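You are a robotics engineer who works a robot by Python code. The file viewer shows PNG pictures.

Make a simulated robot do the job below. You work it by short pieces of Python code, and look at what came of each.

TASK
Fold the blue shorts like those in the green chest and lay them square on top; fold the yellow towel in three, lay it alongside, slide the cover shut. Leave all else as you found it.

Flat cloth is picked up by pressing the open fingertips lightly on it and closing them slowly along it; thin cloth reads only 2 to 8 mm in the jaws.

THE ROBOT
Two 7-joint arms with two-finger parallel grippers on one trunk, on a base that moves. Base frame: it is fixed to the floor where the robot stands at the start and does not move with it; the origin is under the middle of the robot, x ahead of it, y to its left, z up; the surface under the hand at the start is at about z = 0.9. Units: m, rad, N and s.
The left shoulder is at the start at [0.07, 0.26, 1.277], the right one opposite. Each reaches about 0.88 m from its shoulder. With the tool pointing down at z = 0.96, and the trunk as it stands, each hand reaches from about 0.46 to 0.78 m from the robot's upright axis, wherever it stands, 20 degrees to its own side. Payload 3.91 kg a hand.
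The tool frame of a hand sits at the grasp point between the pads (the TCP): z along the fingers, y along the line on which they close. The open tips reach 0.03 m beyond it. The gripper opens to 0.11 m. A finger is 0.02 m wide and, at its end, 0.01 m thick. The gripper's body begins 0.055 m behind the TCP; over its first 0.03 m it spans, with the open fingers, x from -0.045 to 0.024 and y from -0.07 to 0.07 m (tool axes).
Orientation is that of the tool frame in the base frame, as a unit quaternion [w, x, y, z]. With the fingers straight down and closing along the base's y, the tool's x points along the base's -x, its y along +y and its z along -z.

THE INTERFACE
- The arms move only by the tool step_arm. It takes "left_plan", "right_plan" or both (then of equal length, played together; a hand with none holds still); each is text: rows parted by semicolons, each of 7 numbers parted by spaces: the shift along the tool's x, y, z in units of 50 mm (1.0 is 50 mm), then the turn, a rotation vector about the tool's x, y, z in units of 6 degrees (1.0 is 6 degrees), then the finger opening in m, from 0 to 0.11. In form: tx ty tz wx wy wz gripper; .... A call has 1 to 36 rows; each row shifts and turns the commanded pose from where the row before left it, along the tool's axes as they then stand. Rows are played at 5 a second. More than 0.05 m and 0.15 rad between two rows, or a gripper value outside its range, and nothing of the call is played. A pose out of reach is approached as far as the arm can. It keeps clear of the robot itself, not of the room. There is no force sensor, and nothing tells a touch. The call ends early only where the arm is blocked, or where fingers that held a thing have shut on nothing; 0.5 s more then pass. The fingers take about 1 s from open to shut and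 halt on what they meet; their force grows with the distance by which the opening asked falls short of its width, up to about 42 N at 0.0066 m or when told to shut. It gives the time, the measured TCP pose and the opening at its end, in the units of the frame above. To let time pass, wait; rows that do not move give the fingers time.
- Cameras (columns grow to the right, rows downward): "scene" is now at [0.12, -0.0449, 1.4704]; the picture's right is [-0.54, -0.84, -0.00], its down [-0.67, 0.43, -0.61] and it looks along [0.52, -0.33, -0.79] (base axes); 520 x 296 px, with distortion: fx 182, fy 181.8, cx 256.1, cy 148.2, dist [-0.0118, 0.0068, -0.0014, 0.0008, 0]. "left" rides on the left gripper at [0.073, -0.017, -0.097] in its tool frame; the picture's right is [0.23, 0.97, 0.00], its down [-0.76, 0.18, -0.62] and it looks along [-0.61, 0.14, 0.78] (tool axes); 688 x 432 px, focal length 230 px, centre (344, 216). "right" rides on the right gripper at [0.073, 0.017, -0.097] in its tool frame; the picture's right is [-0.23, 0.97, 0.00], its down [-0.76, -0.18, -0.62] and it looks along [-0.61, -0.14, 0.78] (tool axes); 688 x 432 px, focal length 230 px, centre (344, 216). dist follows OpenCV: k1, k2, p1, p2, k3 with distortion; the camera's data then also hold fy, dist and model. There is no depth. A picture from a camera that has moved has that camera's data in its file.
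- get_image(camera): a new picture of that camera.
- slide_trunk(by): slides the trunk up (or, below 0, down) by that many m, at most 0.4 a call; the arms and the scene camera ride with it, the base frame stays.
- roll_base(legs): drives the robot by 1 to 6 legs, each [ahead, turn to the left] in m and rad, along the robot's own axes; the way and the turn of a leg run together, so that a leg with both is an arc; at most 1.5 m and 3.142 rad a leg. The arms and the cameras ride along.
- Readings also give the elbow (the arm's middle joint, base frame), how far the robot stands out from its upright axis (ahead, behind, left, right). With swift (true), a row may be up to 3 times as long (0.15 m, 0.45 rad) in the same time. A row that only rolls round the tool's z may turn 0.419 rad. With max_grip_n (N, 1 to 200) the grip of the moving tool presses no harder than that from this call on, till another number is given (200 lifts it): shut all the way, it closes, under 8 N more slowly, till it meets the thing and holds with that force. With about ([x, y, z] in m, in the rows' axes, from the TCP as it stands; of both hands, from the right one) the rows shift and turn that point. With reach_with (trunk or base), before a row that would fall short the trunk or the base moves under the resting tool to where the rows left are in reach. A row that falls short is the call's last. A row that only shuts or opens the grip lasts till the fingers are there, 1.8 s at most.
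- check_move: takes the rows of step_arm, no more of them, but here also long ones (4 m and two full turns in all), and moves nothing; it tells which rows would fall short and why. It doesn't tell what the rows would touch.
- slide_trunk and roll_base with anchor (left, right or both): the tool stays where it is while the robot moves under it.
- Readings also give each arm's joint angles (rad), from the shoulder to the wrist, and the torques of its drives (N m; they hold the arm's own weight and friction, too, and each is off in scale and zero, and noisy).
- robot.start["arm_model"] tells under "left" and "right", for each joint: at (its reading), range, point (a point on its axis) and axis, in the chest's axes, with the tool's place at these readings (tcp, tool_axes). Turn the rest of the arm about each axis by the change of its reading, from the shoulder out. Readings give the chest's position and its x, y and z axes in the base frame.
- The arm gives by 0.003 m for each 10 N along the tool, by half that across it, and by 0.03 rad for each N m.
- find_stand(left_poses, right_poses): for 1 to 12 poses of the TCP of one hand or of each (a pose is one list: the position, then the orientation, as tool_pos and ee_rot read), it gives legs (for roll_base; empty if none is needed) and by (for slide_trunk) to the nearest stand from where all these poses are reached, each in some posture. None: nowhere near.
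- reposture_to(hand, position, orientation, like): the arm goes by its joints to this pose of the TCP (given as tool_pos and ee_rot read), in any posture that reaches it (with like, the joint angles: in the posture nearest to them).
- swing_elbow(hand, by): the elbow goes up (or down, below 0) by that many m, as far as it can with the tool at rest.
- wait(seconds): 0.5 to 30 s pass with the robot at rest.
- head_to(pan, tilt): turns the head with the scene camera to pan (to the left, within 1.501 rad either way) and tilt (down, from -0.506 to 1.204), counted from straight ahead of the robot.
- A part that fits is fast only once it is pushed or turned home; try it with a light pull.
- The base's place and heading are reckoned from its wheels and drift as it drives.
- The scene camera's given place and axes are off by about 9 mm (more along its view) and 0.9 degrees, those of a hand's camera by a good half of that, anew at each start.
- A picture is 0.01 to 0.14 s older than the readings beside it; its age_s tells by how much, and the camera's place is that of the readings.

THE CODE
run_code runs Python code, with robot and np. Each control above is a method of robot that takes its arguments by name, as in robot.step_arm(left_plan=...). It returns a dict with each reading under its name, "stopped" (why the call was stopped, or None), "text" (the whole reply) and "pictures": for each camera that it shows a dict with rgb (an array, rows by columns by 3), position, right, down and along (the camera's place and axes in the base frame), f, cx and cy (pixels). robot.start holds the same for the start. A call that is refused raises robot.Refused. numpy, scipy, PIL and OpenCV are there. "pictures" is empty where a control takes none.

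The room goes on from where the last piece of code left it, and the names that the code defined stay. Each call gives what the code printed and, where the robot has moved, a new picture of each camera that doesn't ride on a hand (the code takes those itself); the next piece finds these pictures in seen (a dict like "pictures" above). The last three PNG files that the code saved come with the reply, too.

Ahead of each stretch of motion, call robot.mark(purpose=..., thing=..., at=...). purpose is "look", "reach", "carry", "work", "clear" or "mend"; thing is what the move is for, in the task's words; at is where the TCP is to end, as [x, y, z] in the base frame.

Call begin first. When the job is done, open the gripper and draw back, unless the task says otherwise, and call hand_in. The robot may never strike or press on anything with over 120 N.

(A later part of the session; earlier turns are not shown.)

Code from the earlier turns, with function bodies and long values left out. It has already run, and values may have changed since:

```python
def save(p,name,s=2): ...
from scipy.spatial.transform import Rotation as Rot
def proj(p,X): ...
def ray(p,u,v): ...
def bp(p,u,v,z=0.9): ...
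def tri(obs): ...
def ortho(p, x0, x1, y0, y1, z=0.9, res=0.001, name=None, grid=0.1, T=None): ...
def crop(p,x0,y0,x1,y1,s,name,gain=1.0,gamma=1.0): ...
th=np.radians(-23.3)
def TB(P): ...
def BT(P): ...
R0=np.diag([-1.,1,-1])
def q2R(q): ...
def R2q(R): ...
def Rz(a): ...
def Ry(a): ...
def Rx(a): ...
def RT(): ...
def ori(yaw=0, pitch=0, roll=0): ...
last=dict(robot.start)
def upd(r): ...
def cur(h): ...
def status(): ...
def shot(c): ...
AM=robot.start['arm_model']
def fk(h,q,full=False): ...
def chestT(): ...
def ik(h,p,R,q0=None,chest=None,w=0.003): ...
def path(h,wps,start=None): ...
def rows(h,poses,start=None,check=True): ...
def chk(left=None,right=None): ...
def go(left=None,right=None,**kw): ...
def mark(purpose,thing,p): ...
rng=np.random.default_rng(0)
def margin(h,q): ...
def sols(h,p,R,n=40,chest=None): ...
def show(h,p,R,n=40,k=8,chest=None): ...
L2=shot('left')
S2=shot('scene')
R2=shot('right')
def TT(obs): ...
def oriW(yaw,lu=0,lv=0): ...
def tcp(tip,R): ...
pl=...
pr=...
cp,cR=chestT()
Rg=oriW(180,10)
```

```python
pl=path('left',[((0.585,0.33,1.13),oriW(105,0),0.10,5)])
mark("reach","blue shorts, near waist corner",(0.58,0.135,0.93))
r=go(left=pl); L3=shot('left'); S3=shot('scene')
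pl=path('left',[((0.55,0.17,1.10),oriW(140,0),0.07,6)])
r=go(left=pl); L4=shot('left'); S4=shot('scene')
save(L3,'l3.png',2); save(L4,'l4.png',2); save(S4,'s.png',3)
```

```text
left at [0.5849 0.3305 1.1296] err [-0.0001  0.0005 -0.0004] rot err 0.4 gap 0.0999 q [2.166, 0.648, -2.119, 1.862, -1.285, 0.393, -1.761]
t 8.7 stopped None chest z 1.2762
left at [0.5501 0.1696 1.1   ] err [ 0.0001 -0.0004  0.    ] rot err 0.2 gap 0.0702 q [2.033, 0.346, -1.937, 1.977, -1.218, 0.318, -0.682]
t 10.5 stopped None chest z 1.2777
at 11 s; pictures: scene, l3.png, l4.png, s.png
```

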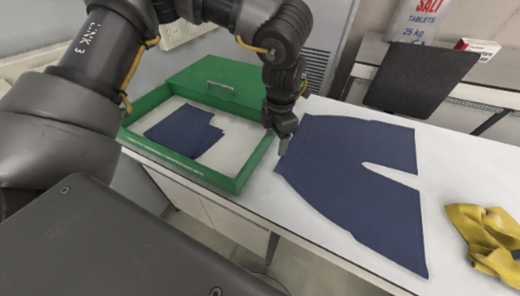

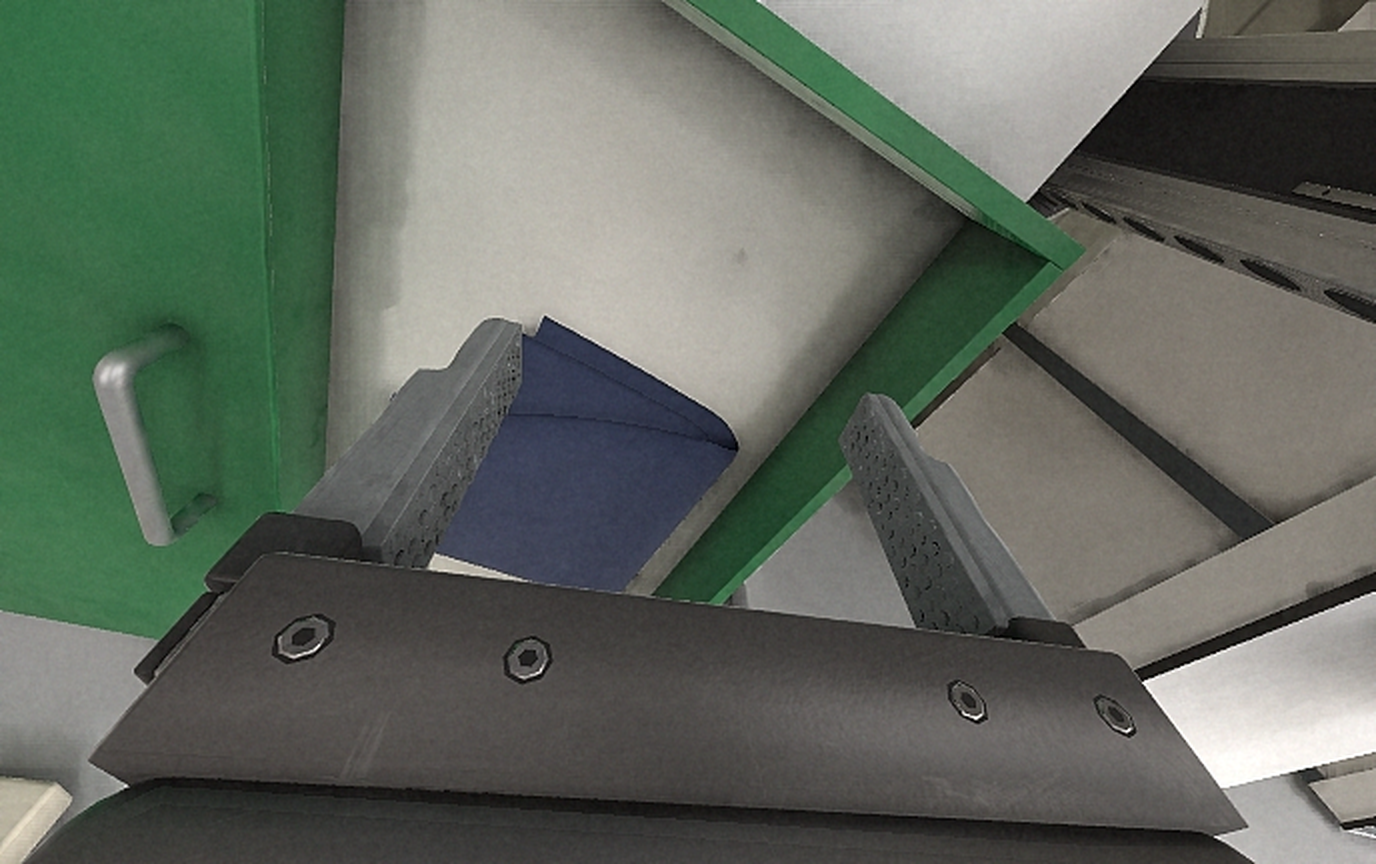

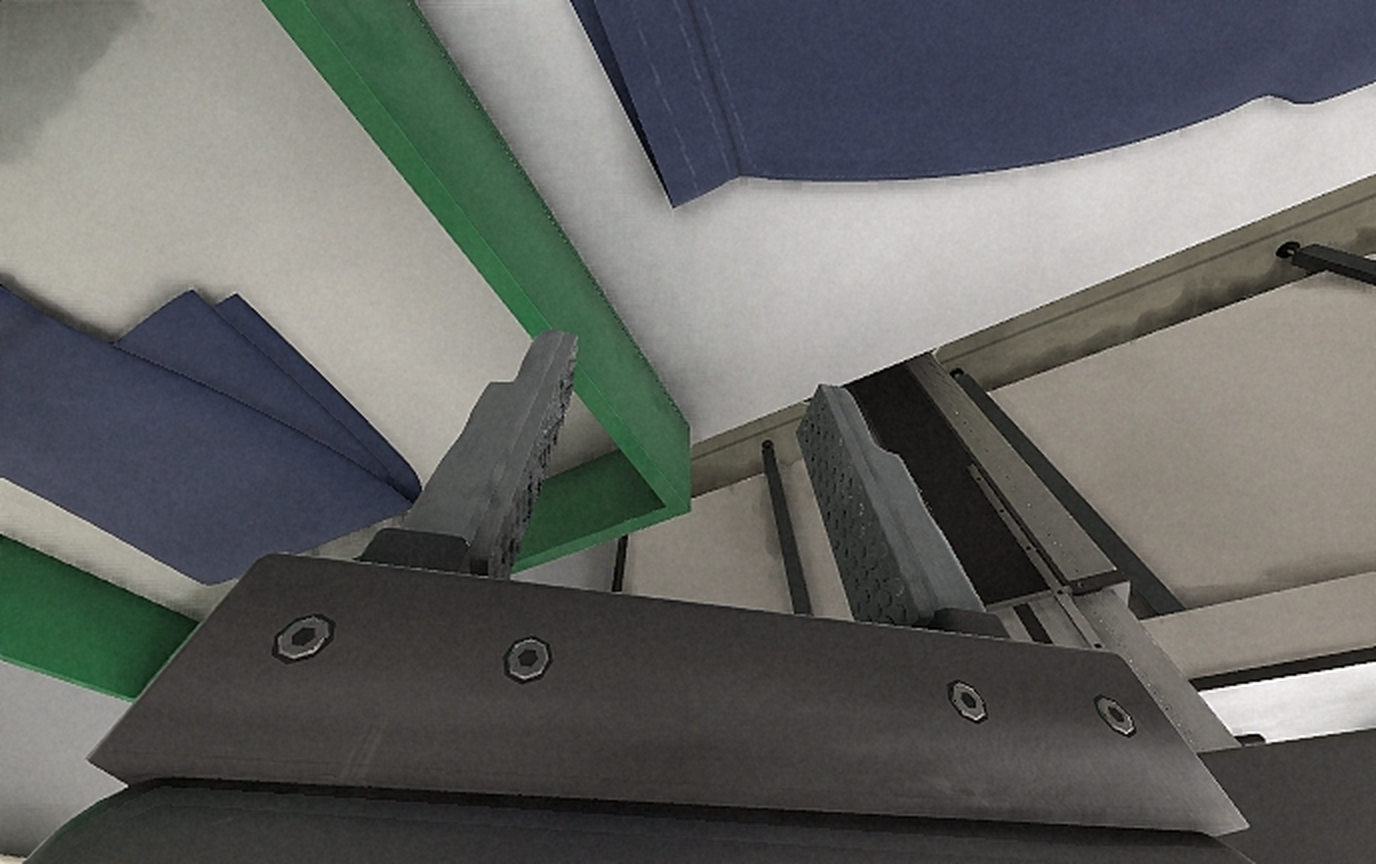

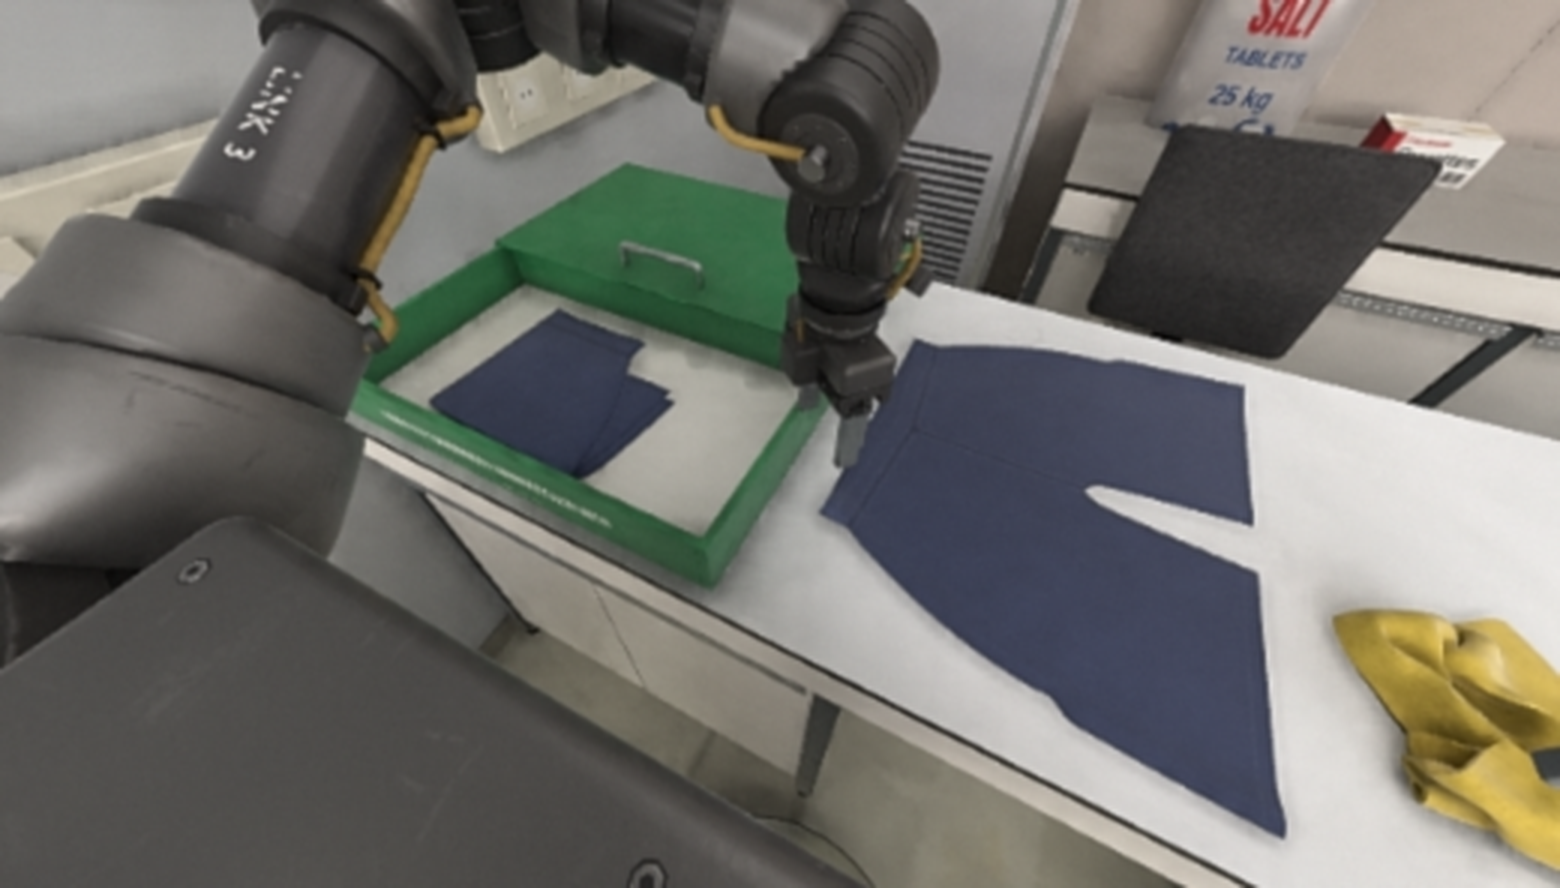

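```python
h=lambda p,u,v:(p,u/2-0.25,v/2-0.25)
s3=lambda p,u,v:(p,u/3-0.33,v/3-0.33)
print('hem2',TT([h(L2,625,138),h(L3,545,316),h(L4,237,293)]))
print('hem1',TT([h(L2,598,166),h(L4,193,289)]))
print('fold R',TT([h(L2,876,269),h(L3,738,450)]))
print('fold L',TT([h(L2,751,551),h(L4,210,585)]))
print('cross',TT([h(L2,581,293),h(L4,118,343)]))
print('handle R top',TT([h(L2,172,168),h(L3,113,372)]))
print('handle L top',TT([h(L2,255,452),h(L3,158,535)]))
print('handle R foot',TT([h(L2,240,163),h(L3,176,338)]))
print('chest corner top outer',TT([h(L3,1086,249),h(L4,690,511)]))
print('chest corner top inner',TT([h(L3,1046,261),h(L4,665,506)]))
print('chest corner floor inner',TT([h(L3,968,220),h(L4,622,449)]))
print('chest corner bottom outer',BT(bp(*h(L4,690,428),0.9)),BT(bp(*h(L4,690,428),0.905)))
print('behind',BT(bp(*h(L4,1285,248),0)),BT(bp(*h(L4,958,374),0)),BT(bp(*h(L4,768,444),0)),BT(bp(*h(L2,1058,222),0)))
for uu in (0.0,0.05,0.1,0.15):
    out=[]
    for (u,v) in [(935,352),(1118,572),(1128,585),(850,385),(985,600),(1200,752),(1376,730)]:
        p,a,b=h(L4,u,v); d=BT(ray(p,a,b)); o=BT(p['position']); out.append((o+d*(uu-o[0])/d[0]).round(2)[1:])
    print(uu,out)
_=ortho(L4,0.38,0.72,-0.25,0.35,z=0.905,res=0.0005,name='o1.png',T=TB,grid=0.05)
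crop(L4,260,0,420,130,8,'c1.png',1.5,0.8)
```

```text
hem2 (array([0.6451, 0.4359, 0.9207]), [array([0.3, 0.1]), array([-0.3, -0.1]), array([-0., -0.])])
hem1 (array([0.6588, 0.4543, 0.9236]), [array([0.3, 0.1]), array([-0.3, -0.2])])
fold R (array([0.4627, 0.472 , 0.9289]), [array([0.7, 0.2]), array([-0.5, -0.3])])
fold L (array([0.4733, 0.7382, 0.9375]), [array([0.4, 0.1]), array([-0.2, -0.3])])
cross (array([0.6596, 0.5337, 0.9261]), [array([0.5, 0.1]), array([-0.6, -0.4])])
handle R top (array([0.8025, 0.4874, 1.0448]), [array([-0., -0.]), array([ 0., -0.])])
handle L top (array([0.8023, 0.6202, 1.0454]), [array([-1.3,  0.1]), array([ 1.2, -0.2])])
handle R foot (array([0.8013, 0.4855, 1.0131]), [array([0.2, 0. ]), array([-0.2, -0. ])])
chest corner top outer (array([0.4181, 0.2354, 0.9981]), [array([0.8, 0.3]), array([-0.3, -0.5])])
chest corner top inner (array([0.4286, 0.248 , 0.9969]), [array([1. , 0.4]), array([-0.3, -0.7])])
chest corner floor inner (array([0.4735, 0.2526, 0.9875]), [array([-0.5, -0.3]), array([0.2, 0.4])])
chest corner bottom outer [0.40893039 0.23966329 0.9       ] [0.41242085 0.2379011  0.905     ]
behind [-0.37893389 -1.03718549  0.        ] [-0.39826421 -0.2585121   0.        ] [-0.40006368  0.35129221  0.        ] [-0.38146409  0.34677973  0.        ]
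0.0 [array([-0.1 ,  0.38]), array([-0.09,  0.89]), array([-0.09,  0.9 ]), array([0.07, 0.38]), array([0.04, 0.89]), array([-0.05,  1.06]), array([-0.17,  1.06])]
0.05 [array([-0.08,  0.45]), array([-0.08,  0.91]), array([-0.08,  0.93]), array([0.08, 0.45]), array([0.05, 0.91]), array([-0.04,  1.07]), array([-0.14,  1.07])]
0.1 [array([-0.06,  0.51]), array([-0.06,  0.94]), array([-0.06,  0.95]), array([0.08, 0.52]), array([0.06, 0.94]), array([-0.02,  1.08]), array([-0.12,  1.08])]
0.15 [array([-0.04,  0.58]), array([-0.04,  0.96]), array([-0.04,  0.98]), array([0.09, 0.58]), array([0.07, 0.96]), array([-0.01,  1.09]), array([-0.09,  1.09])]
at 11 s; pictures: o1.png, c1.png
```

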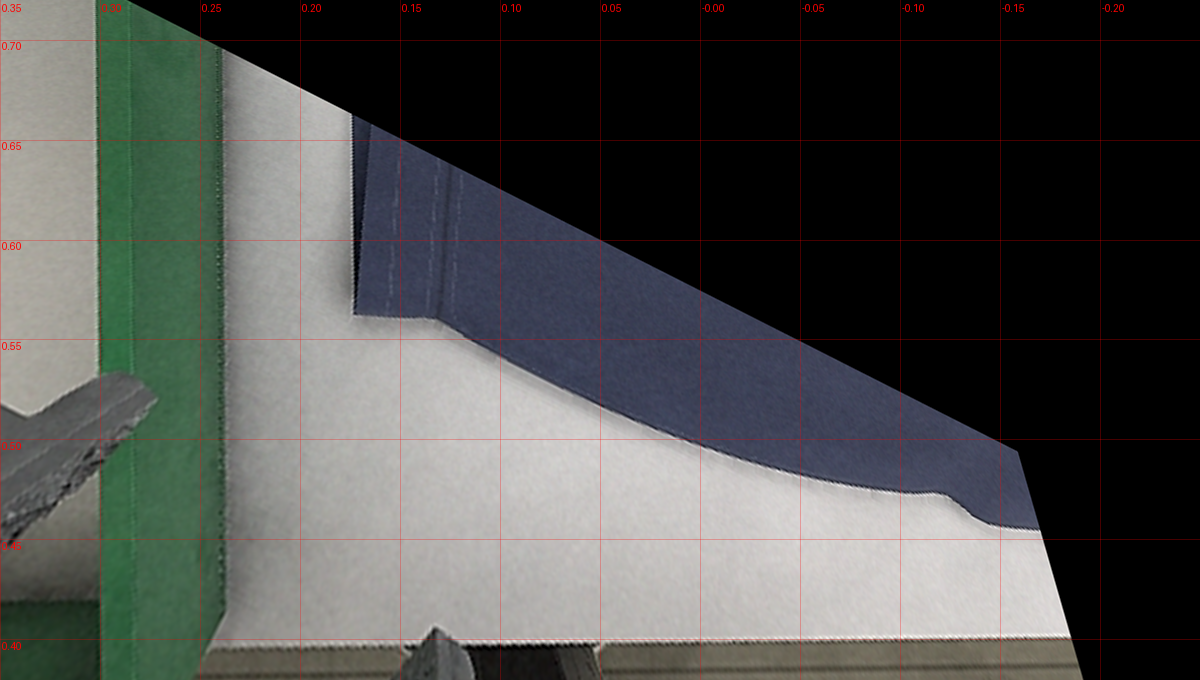

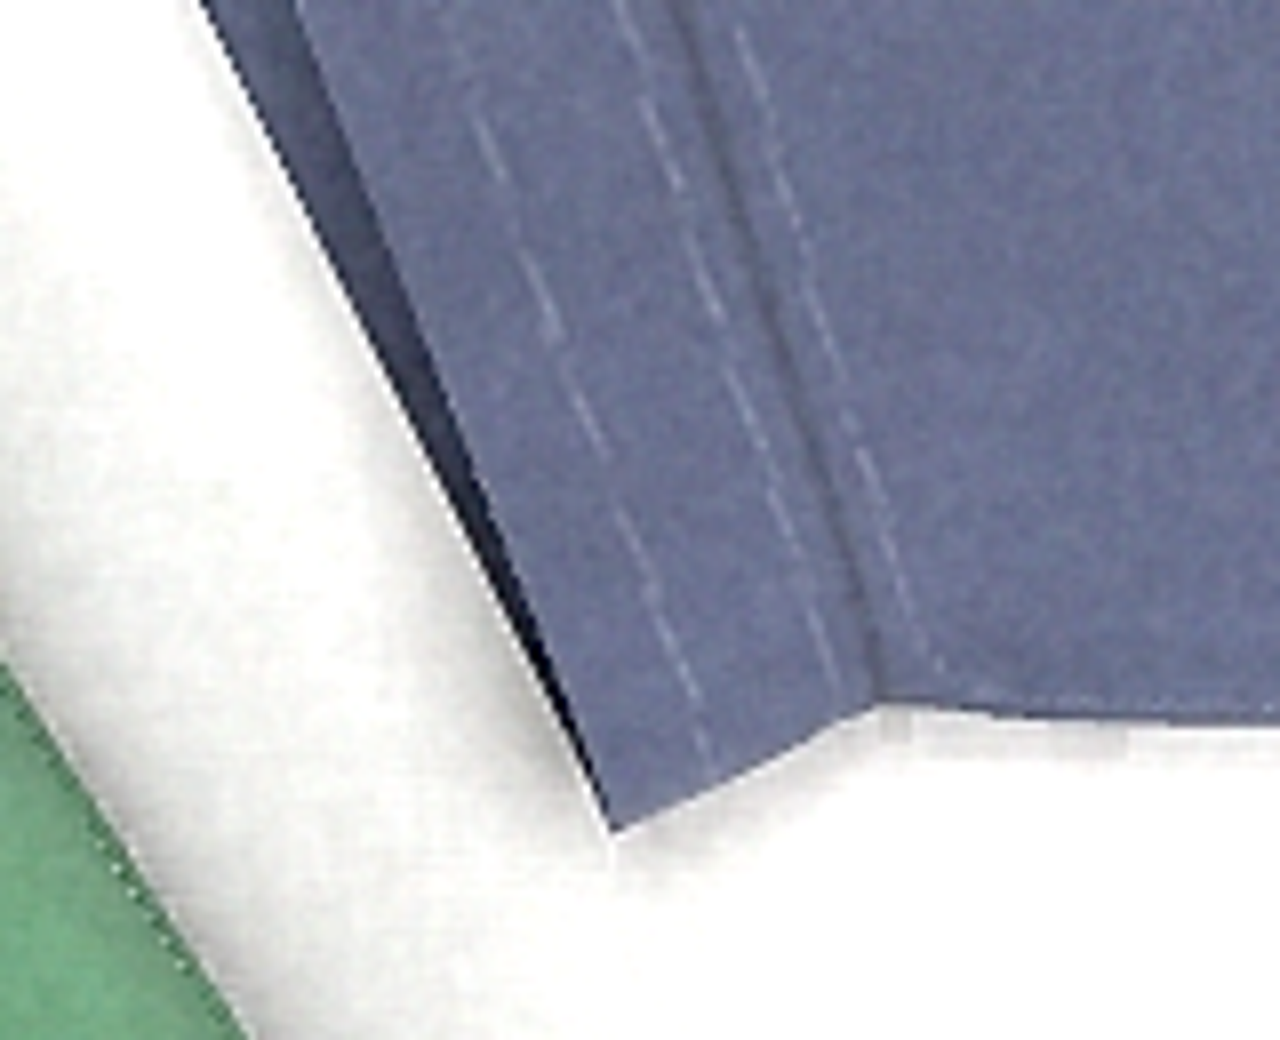

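```python
import time
def rodr(a,t):
    K=np.array([[0,-a[2],a[1]],[a[2],0,-a[0]],[-a[1],a[0],0]]); return np.eye(3)+np.sin(t)*K+(1-np.cos(t))*K@K
AMn={hh:dict(ax=np.array(AM[hh]['axis'])/np.linalg.norm(AM[hh]['axis'],axis=1)[:,None],pt=np.array(AM[hh]['point']),at=np.array(AM[hh]['at']),tcp=np.array(AM[hh]['tcp']),Rt=Rot.from_matrix(np.array(AM[hh]['tool_axes']).T).as_matrix(),rg=np.array(AM[hh]['range'])) for hh in('left','right')}
def fkJ(hh,q):
    m=AMn[hh]; Rm=np.eye(3); t=np.zeros(3); P=np.zeros((7,3)); A=np.zeros((7,3))
    for i in range(7):
        P[i]=Rm@m['pt'][i]+t; A[i]=Rm@m['ax'][i]
        Ri=rodr(m['ax'][i],q[i]-m['at'][i]); t=t+Rm@(m['pt'][i]-Ri@m['pt'][i]); Rm=Rm@Ri
    p=Rm@m['tcp']+t; J=np.vstack([np.cross(A,p-P).T,0.2*A.T]); return p,Rm@m['Rt'],J,P
def logR(R):
    c=np.clip((np.trace(R)-1)/2,-1,1); a=np.arccos(c); w=np.array([R[2,1]-R[1,2],R[0,2]-R[2,0],R[1,0]-R[0,1]])
    return w*0.5 if a<1e-6 else w*a/(2*max(np.sin(a),1e-6))
def ik2(hh,p,R,q0,chest=None,it=40,cen=0.0):
    cp,cR=chest if chest is not None else chestT()
    pc=cR.T@(np.array(p)-cp); Rc=cR.T@R; rg=AMn[hh]['rg']; lo,hi=rg[:,0]+.04,rg[:,1]-.04; q=np.clip(np.array(q0,float),lo,hi)
    for k in range(it):
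        a,b,J,P=fkJ(hh,q); e=np.r_[pc-a,0.2*logR(Rc@b.T)]
        if np.linalg.norm(e)<3e-4 and (cen==0 or k>6): break
        W=np.ones(7); g=cen*(np.exp(-(q-lo)/0.2)-np.exp(-(hi-q)/0.2)) if k<it-8 else np.zeros(7)
        for _ in range(3):
            Jw=J*W; Ji=Jw.T@np.linalg.inv(Jw@Jw.T+1e-4*np.eye(6)); dq=Ji@e+W*(g-Ji@(Jw@g))
            bad=((q+dq<lo)&(q<lo+1e-6))|((q+dq>hi)&(q>hi-1e-6))
            if not (bad&(W>0)).any(): break
            W[bad]=0
        n=np.abs(dq).max()
        if n>0.4: dq*=0.4/n
        q=np.clip(q+dq,lo,hi)
    a,b,J,P=fkJ(hh,q)
    return q,np.linalg.norm(pc-a),np.linalg.norm(logR(Rc@b.T)),(cR@P[3]+cp)
def sols2(hh,p,R,n=25,chest=None):
    rg=AMn[hh]['rg']; out=[]
    for i in range(n):
        q,e,er,el=ik2(hh,p,R,rng.uniform(rg[:,0],rg[:,1]),chest,cen=0.15)
        if e<0.002 and er<0.015 and not any(np.abs(q-o[0]).max()<0.4 for o in out): out.append((q,el))
    return sorted(out,key=lambda o:-margin(hh,o[0]))
def track(hh,poses,q0,chest=None,verbose=False):
    q=np.array(q0); res=[]
    for ps in poses:
        qn,e,er,el=ik2(hh,ps[0],ps[1],q,chest,it=20,cen=0.1); res.append((qn,e,er,el,np.abs(qn-q).max())); q=qn
        if verbose: print(np.round(ps[0],3),q.round(2),'e %.3f %.2f m %.2f'%(e,er,margin(hh,q)),el.round(2))
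    return res
cp,cR=chestT()
def foldpath(hh,yaw,v,key):
    W=[(tcp((u,v,z),oriW(yaw,l)),oriW(yaw,l),0,n) for u,z,l,n in key]
    return [W[0][:3]]+path(hh,W[1:],start=W[0][:3])
keyR=[(0.47,0.905,10,0),(0.42,0.96,0,3),(0.33,1.10,-20,5),(0.42,1.16,-10,4),(0.53,1.19,0,4),(0.70,1.06,0,6),(0.80,0.925,0,5)]
t0=time.time()
for yaw in (0,180):
  for dz in (0,0.08,0.15):
    ch=(cp+[0,0,dz],cR); P=foldpath('right',yaw,-0.26,keyR)
    for q,el in sols2('right',P[0][0],P[0][1],chest=ch):
        rs=track('right',P,q,ch)
        print(yaw,dz,q.round(2),''.join('.' if r[1]<0.003 and r[2]<0.03 else 'x' for r in rs),'maxe %.3f'%max(r[1] for r in rs),'min elbow z %.2f'%min(r[3][2] for r in rs),'jump %.2f'%max(r[4] for r in rs))
print(time.time()-t0)
```

```text
0 0 [ 1.88 -0.36  2.51  2.4   0.8  -0.5   2.96] ...xxxxxxxxxxxxxxxxxxxxxxxxx maxe 0.089 min elbow z 1.36 jump 0.19
0 0.08 [ 1.17  0.83 -1.71  2.21 -1.33 -0.65  2.92] ..xxxxxxxxxxxxxx...........x maxe 0.029 min elbow z 1.24 jump 0.87
0 0.08 [ 1.45  0.75 -2.15  2.22 -1.03 -0.62  2.95] ..xxxxxxxxxxxxxx...........x maxe 0.029 min elbow z 1.24 jump 0.87
0 0.08 [-0.08 -0.01  0.09  2.23  0.02 -1.97 -0.09] .xxxxxxxxxxxxxxxxxxxxxxxx... maxe 0.189 min elbow z 0.98 jump 1.60
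0 0.15 [ 1.34  0.7  -2.26  2.04 -0.78 -0.67  2.76] ....xxxxxxxxxxxx..........xx maxe 0.036 min elbow z 1.31 jump 0.84
0 0.15 [ 0.02  0.4  -0.61  2.01  1.25 -1.81 -0.53] ...xxxxxxxxxxxxxxxxxxxx....x maxe 0.133 min elbow z 1.05 jump 1.83
0 0.15 [ 0.69  0.8  -1.23  2.   -1.37 -0.81  2.57] ....xxxxxxxxxxxx..........xx maxe 0.036 min elbow z 1.23 jump 0.84
0 0.15 [ 0.02 -0.34  0.65  2.03 -0.97 -1.78  0.27] ...xxxxxxxxxxxxxxxxxxxx....x maxe 0.133 min elbow z 1.05 jump 1.83
180 0 [ 1.57  0.79 -1.97  2.4  -1.3  -0.46  0.02] ...xxxxxxxx................x maxe 0.029 min elbow z 1.24 jump 0.41
180 0 [ 1.89 -0.36  2.53  2.39  0.77 -0.5  -0.16] ...xxxxxxxxxxxx............x maxe 0.028 min elbow z 1.24 jump 0.32
180 0.08 [ 1.34  0.79 -1.97  2.22 -1.16 -0.63 -0.2 ] .....xxxxxxx...............x maxe 0.023 min elbow z 1.29 jump 0.37
180 0.08 [ 1.58  0.66 -2.38  2.22 -0.85 -0.61 -0.17] .....xxxxxxx...............x maxe 0.023 min elbow z 1.30 jump 0.33
180 0.08 [-0.03  0.35 -0.36  2.22  0.68 -1.97  2.96] .xxxxxxxxxxxxxxxxxxxxxxxx... maxe 0.189 min elbow z 0.99 jump 1.05
180 0.15 [ 1.22  0.76 -2.06  2.03 -0.91 -0.7  -0.42] .......xxxx...............xx maxe 0.036 min elbow z 1.31 jump 0.34
180 0.15 [ 0.03  0.41 -0.62  2.01  1.27 -1.82  2.6 ] ...xxxxxxxxxxxxxxxxxxxx....x maxe 0.134 min elbow z 1.06 jump 1.04
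180 0.15 [ 0.76  0.82 -1.34  2.   -1.31 -0.8  -0.55] .......xxxx...............xx maxe 0.036 min elbow z 1.24 jump 0.34
180 0.15 [-0.05 -0.27  0.51  2.04 -0.74 -1.76 -2.95] ..xxxxxxxxxxxxxxxxxxxxx....x maxe 0.136 min elbow z 1.06 jump 0.73
180 0.15 [-0.15  0.06 -0.03  2.05  0.27 -1.74  2.95] ...xxxxxxxxxxxxxxxxxxxx....x maxe 0.134 min elbow z 1.05 jump 1.04
5.024387359619141
at 11 s; pictures: none, as the robot has not moved
```

```python
print('rear counter edge',BT(bp(*h(L4,1370,652),0.9)),BT(bp(*h(L4,1200,680),0.9)),BT(bp(*h(L3,1370,578),0.9)),BT(bp(*h(L3,1145,672),0.9)))
print('base',BT(np.r_[last['robot x, y, heading'][:2],0]),np.degrees(last['robot x, y, heading'][2]-th))
Rg=oriW(180,10)
pr=path('right',[((0.51,-0.37,1.06),oriW(60,0),0.09,7),((0.475,-0.28,1.00),oriW(180,10),0.045,14),(tcp((0.47,-0.275,0.905),Rg),Rg,0.045,3)])
chk(right=pr)
# whole fold, with base moves
def chest_at(u,v,hd,z): return (np.array([u,v,z]),Rz(hd))
for dz in (0,0.06,0.12):
    print('dz',dz)
    ch=chest_at(0.078,0.018,1,1.277+dz)
    q=ik2('right',tcp((0.47,-0.275,0.905),Rg),Rg,[1.57,0.79,-1.97,2.4,-1.3,-0.46,0.02],ch,cen=0.1)[0]
    ch=chest_at(-0.07,0.015,1,1.277+dz)
    P=foldpath('right',180,-0.26,[(0.325,0.94,10,0),(0.325,1.13,0,5),(0.40,1.17,-5,3),(0.50,1.19,-10,3)])
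    rs=track('right',P,q,ch); print(''.join('.' if r[1]<0.003 and r[2]<0.03 else 'x' for r in rs),rs[-1][0].round(2))
    for hd in (1,12):
        ch=chest_at(0.085,0.03,hd,1.277+dz)
        P=foldpath('right',180,-0.26,[(0.58,1.17,-10,0),(0.72,1.07,-10,5),(0.80,0.93,-10,5)])
        r2=track('right',P,rs[-1][0],ch); print(hd,''.join('.' if r[1]<0.003 and r[2]<0.03 else 'x' for r in r2),r2[-1][0].round(2),'%.3f'%r2[-1][1])
        P=foldpath('left',180,0.125,[(0.55,1.06,-10,0),(0.63,1.01,-10,5),(0.68,0.93,-10,5)])
        r2=track('left',P,last['left_joint angles'],ch); print(hd,'L',''.join('.' if r[1]<0.003 and r[2]<0.03 else 'x' for r in r2),r2[-1][0].round(2),'%.3f'%r2[-1][1])
```

```text
rear counter edge [-0.33151864 -0.39457778  0.9       ] [-0.33169634 -0.20842019  0.9       ] [-0.33251679  0.30454014  0.9       ] [-0.35048268  0.58058215  0.9       ]
base [0.07784619 0.01795609 0.        ] 1.1265333284371415
right hand would fall short: row 24 (row 24: joint 1, 2 at its end (1 is at the shoulder); short by 0.006 m and 0.0 rad; another posture of the arm reaches the last pose; with reach_with the robot looks for a place from which the rows are in reach)
dz 0
............ [ 2.29  0.27 -2.47  1.3  -1.31  0.96 -0.8 ]
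1 .......xxxx [ 1.68  0.16 -2.53  0.73 -0.86  0.91 -0.7 ] 0.053
1 L ........... [ 1.71 -0.08 -2.29  0.98 -1.09  0.66 -0.48] 0.000
12 ..........x [ 1.63  0.34 -2.53  0.58 -1.16  0.88 -1.03] 0.007
12 L .........xx [ 1.71 -0.36 -2.53  0.8  -0.83  0.89 -0.39] 0.008
dz 0.06
............ [ 2.19  0.35 -2.38  1.39 -1.25  0.81 -0.69]
1 .......xxxx [ 1.57  0.14 -2.53  0.65 -0.79  0.88 -0.69] 0.055
1 L ........... [ 1.57 -0.12 -2.3   0.83 -1.09  0.61 -0.55] 0.000
12 ..........x [ 1.55  0.36 -2.53  0.64 -0.96  0.82 -0.87] 0.014
12 L ........xxx [ 1.58 -0.36 -2.53  0.71 -0.83  0.8  -0.43] 0.012
dz 0.12
............ [ 2.07  0.39 -2.32  1.42 -1.22  0.67 -0.64]
1 .......xxxx [ 1.5   0.17 -2.53  0.7  -0.64  0.79 -0.58] 0.066
1 L ........... [ 1.41 -0.19 -2.37  0.6  -1.06  0.65 -0.63] 0.000
12 .........xx [ 1.41  0.32 -2.53  0.5  -0.86  0.85 -0.84] 0.021
12 L .......xxxx [ 1.44 -0.36 -2.53  0.61 -0.81  0.72 -0.48] 0.017
at 11 s; pictures: scene
```

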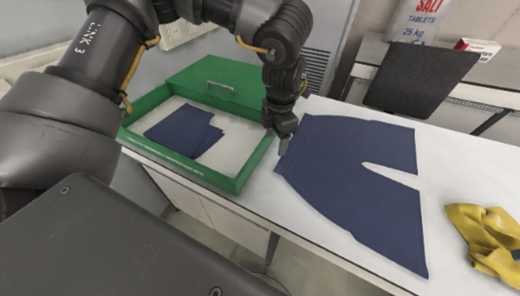

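```python
cp,cR=chestT()
for dz,ln,z in [(0,0,1.02),(0.06,5,1.02)]:
    ch=(cp+[0,0,dz],cR)
    q1,e,er,el=ik2('right',(0.48,-0.29,z),oriW(180,ln),[1.57,0.79,-1.97,2.4,-1.3,-0.46,0.02],ch,cen=0.1); print(q1.round(2),e,el)
    q0=np.array(last['right_joint angles'])
    for s in np.linspace(0,1,9):
        p,R,J,P=fkJ('right',q0+(q1-q0)*s); print((cR@p+ch[0]).round(3),(cR@R[:,2]).round(2),(cR@P[3]+ch[0]).round(2))
```

```text
[ 1.9   0.87 -2.02  2.33 -1.29  0.02 -0.13] 2.9863533754086582e-05 [ 0.41615575 -0.50619067  1.35112215]
[ 0.518 -0.438  1.069] [ 0.  0. -1.] [ 0.33 -0.54  1.43]
[ 0.47  -0.497  1.07 ] [ 0.04  0.03 -1.  ] [ 0.25 -0.58  1.42]
[ 0.431 -0.504  1.04 ] [ 0.06  0.13 -0.99] [ 0.2  -0.61  1.37]
[ 0.416 -0.469  1.001] [ 0.07  0.26 -0.96] [ 0.18 -0.62  1.31]
[ 0.422 -0.407  0.973] [ 0.04  0.37 -0.93] [ 0.21 -0.62  1.26]
[ 0.436 -0.34   0.964] [-0.01  0.43 -0.9 ] [ 0.26 -0.6   1.22]
[ 0.449 -0.29   0.971] [-0.07  0.38 -0.92] [ 0.32 -0.58  1.23]
[ 0.462 -0.271  0.989] [-0.07  0.24 -0.97] [ 0.38 -0.54  1.27]
[ 0.48 -0.29  1.02] [-0.  0. -1.] [ 0.42 -0.51  1.35]
[ 1.72  0.88 -2.03  2.32 -1.24 -0.25 -0.15] 2.7264932138232746e-05 [ 0.42352816 -0.50783156  1.36216903]
[ 0.518 -0.438  1.129] [ 0.  0. -1.] [ 0.33 -0.54  1.49]
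[ 0.471 -0.501  1.123] [ 0.04  0.   -1.  ] [ 0.25 -0.58  1.48]
[ 0.429 -0.515  1.087] [ 0.06  0.07 -1.  ] [ 0.2  -0.61  1.43]
[ 0.41  -0.485  1.041] [ 0.07  0.18 -0.98] [ 0.18 -0.62  1.37]
[ 0.412 -0.426  1.004] [ 0.05  0.28 -0.96] [ 0.2  -0.62  1.31]
[ 0.425 -0.36   0.985] [ 0.02  0.33 -0.94] [ 0.25 -0.6   1.27]
[ 0.44  -0.305  0.984] [-0.01  0.3  -0.95] [ 0.31 -0.58  1.27]
[ 0.457 -0.279  0.995] [ 0.01  0.19 -0.98] [ 0.38 -0.55  1.3 ]
[ 0.48 -0.29  1.02] [ 0.09  0.   -1.  ] [ 0.42 -0.51  1.36]
at 11 s; pictures: none, as the robot has not moved
```

```python
def repo(hh,p,R,like=None):
    kw=dict(hand=hh,position=[float(x) for x in TB(np.array(p,float))],orientation=[float(x) for x in R2q(RT()@R)])
    if like is not None: kw['like']=[float(x) for x in like]
    r=upd(robot.reposture_to(**kw)); status(); return r
mark("reach","blue shorts, near hem corner",(0.465,-0.275,0.935))
upd(robot.slide_trunk(by=0.06))
repo('right',(0.48,-0.29,1.03),oriW(180,5),like=[1.72,0.88,-2.03,2.32,-1.24,-0.25,-0.15])
R5=shot('right'); save(R5,'r.png',2)
```

```text
left p [0.5498 0.1695 1.1599] z [ 0.     0.002 -1.   ] y [-0.643 -0.766 -0.002] gap 0.0702 q [2.032, 0.347, -1.936, 1.979, -1.218, 0.318, -0.684]
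right p [ 0.4795 -0.2901  1.0294] z [ 0.09   0.    -0.996] y [-0.003 -1.    -0.   ] gap 0.1101 q [1.773, 0.867, -2.07, 2.34, -1.218, -0.23, -0.136]
t 16.9 stopped None base [0.0786, -0.0143, -0.387] chest [0.0802, -0.0154, 1.3377] out [0.57, 0.28, 0.43, 0.61]
at 17 s; pictures: scene, r.png
```

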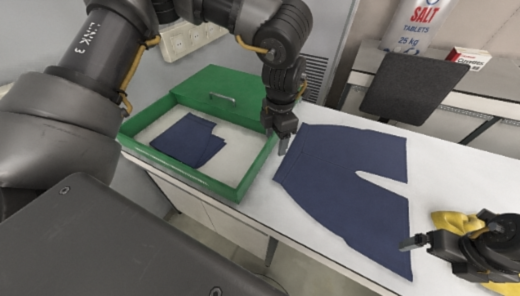

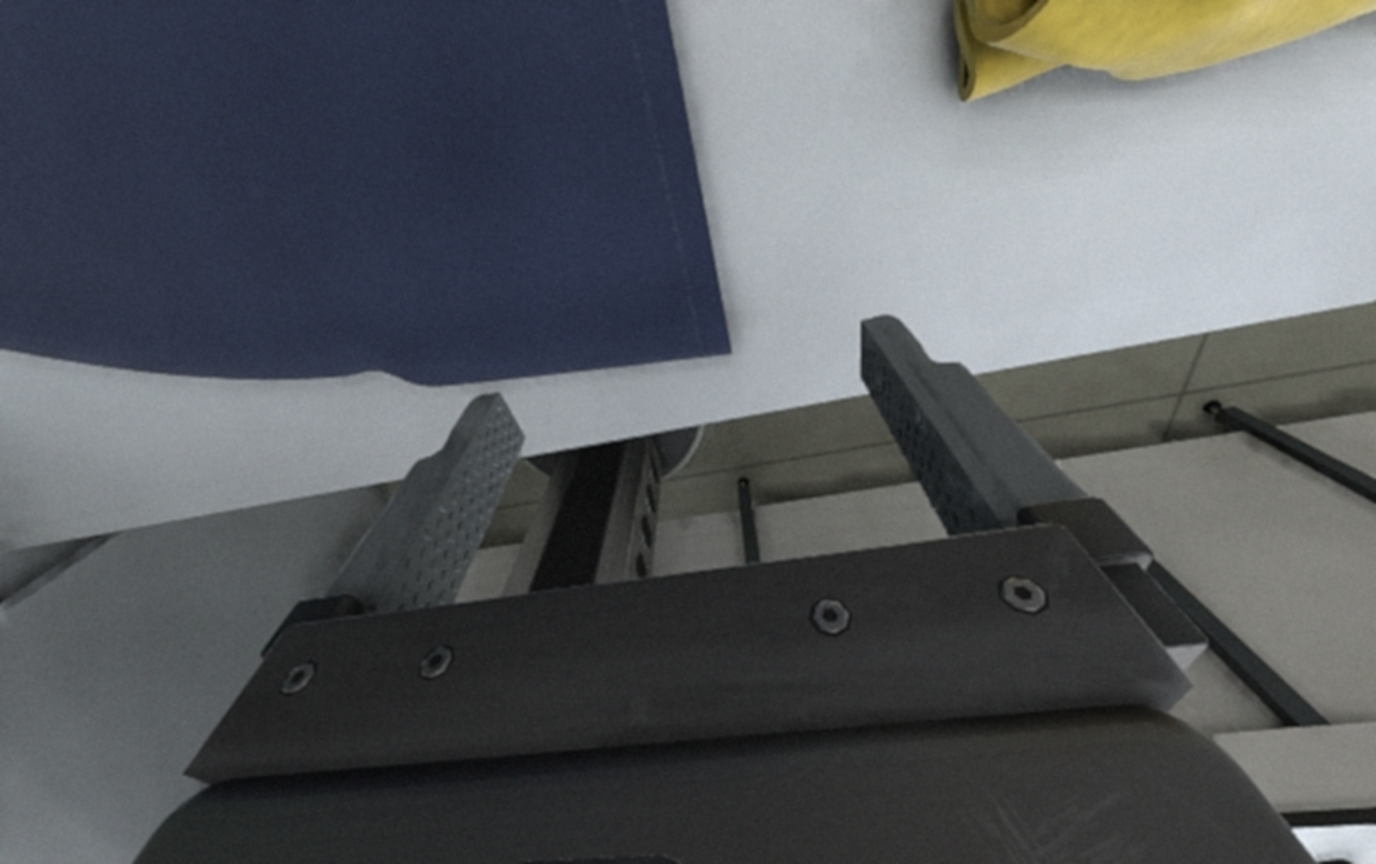

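```python
Rg=oriW(180,15)
pl=path('left',[((0.565,0.15,1.06),oriW(165,9),0.055,4),(tcp((0.578,0.139,0.945),Rg),Rg,0.045,5)])
pr=path('right',[(tcp((0.466,-0.276,0.945),Rg),Rg,0.045,9)])
chk(left=pl,right=pr)
mark("reach","blue shorts, the two near corners",pr[-1][0])
r=go(left=pl,right=pr)
L6=shot('left');R6=shot('right');S6=shot('scene'); save(L6,'l.png',2); save(R6,'r.png',2); save(S6,'s.png',3)
```

```text
every row is in reach
left at [0.5704 0.1384 0.9742] err [ 0.0001 -0.0006  0.0002] rot err 0.2 gap 0.0444 q [1.627, 0.227, -2.063, 1.901, -1.105, -0.36, 0.049]
right at [ 0.4587 -0.2755  0.9747] err [0.0005 0.0005 0.0007] rot err 0.5 gap 0.045 q [1.588, 0.81, -2.138, 2.416, -1.162, -0.649, -0.037]
t 19.3 stopped None chest z 1.337
at 19 s; pictures: scene, l.png, r.png, s.png
```

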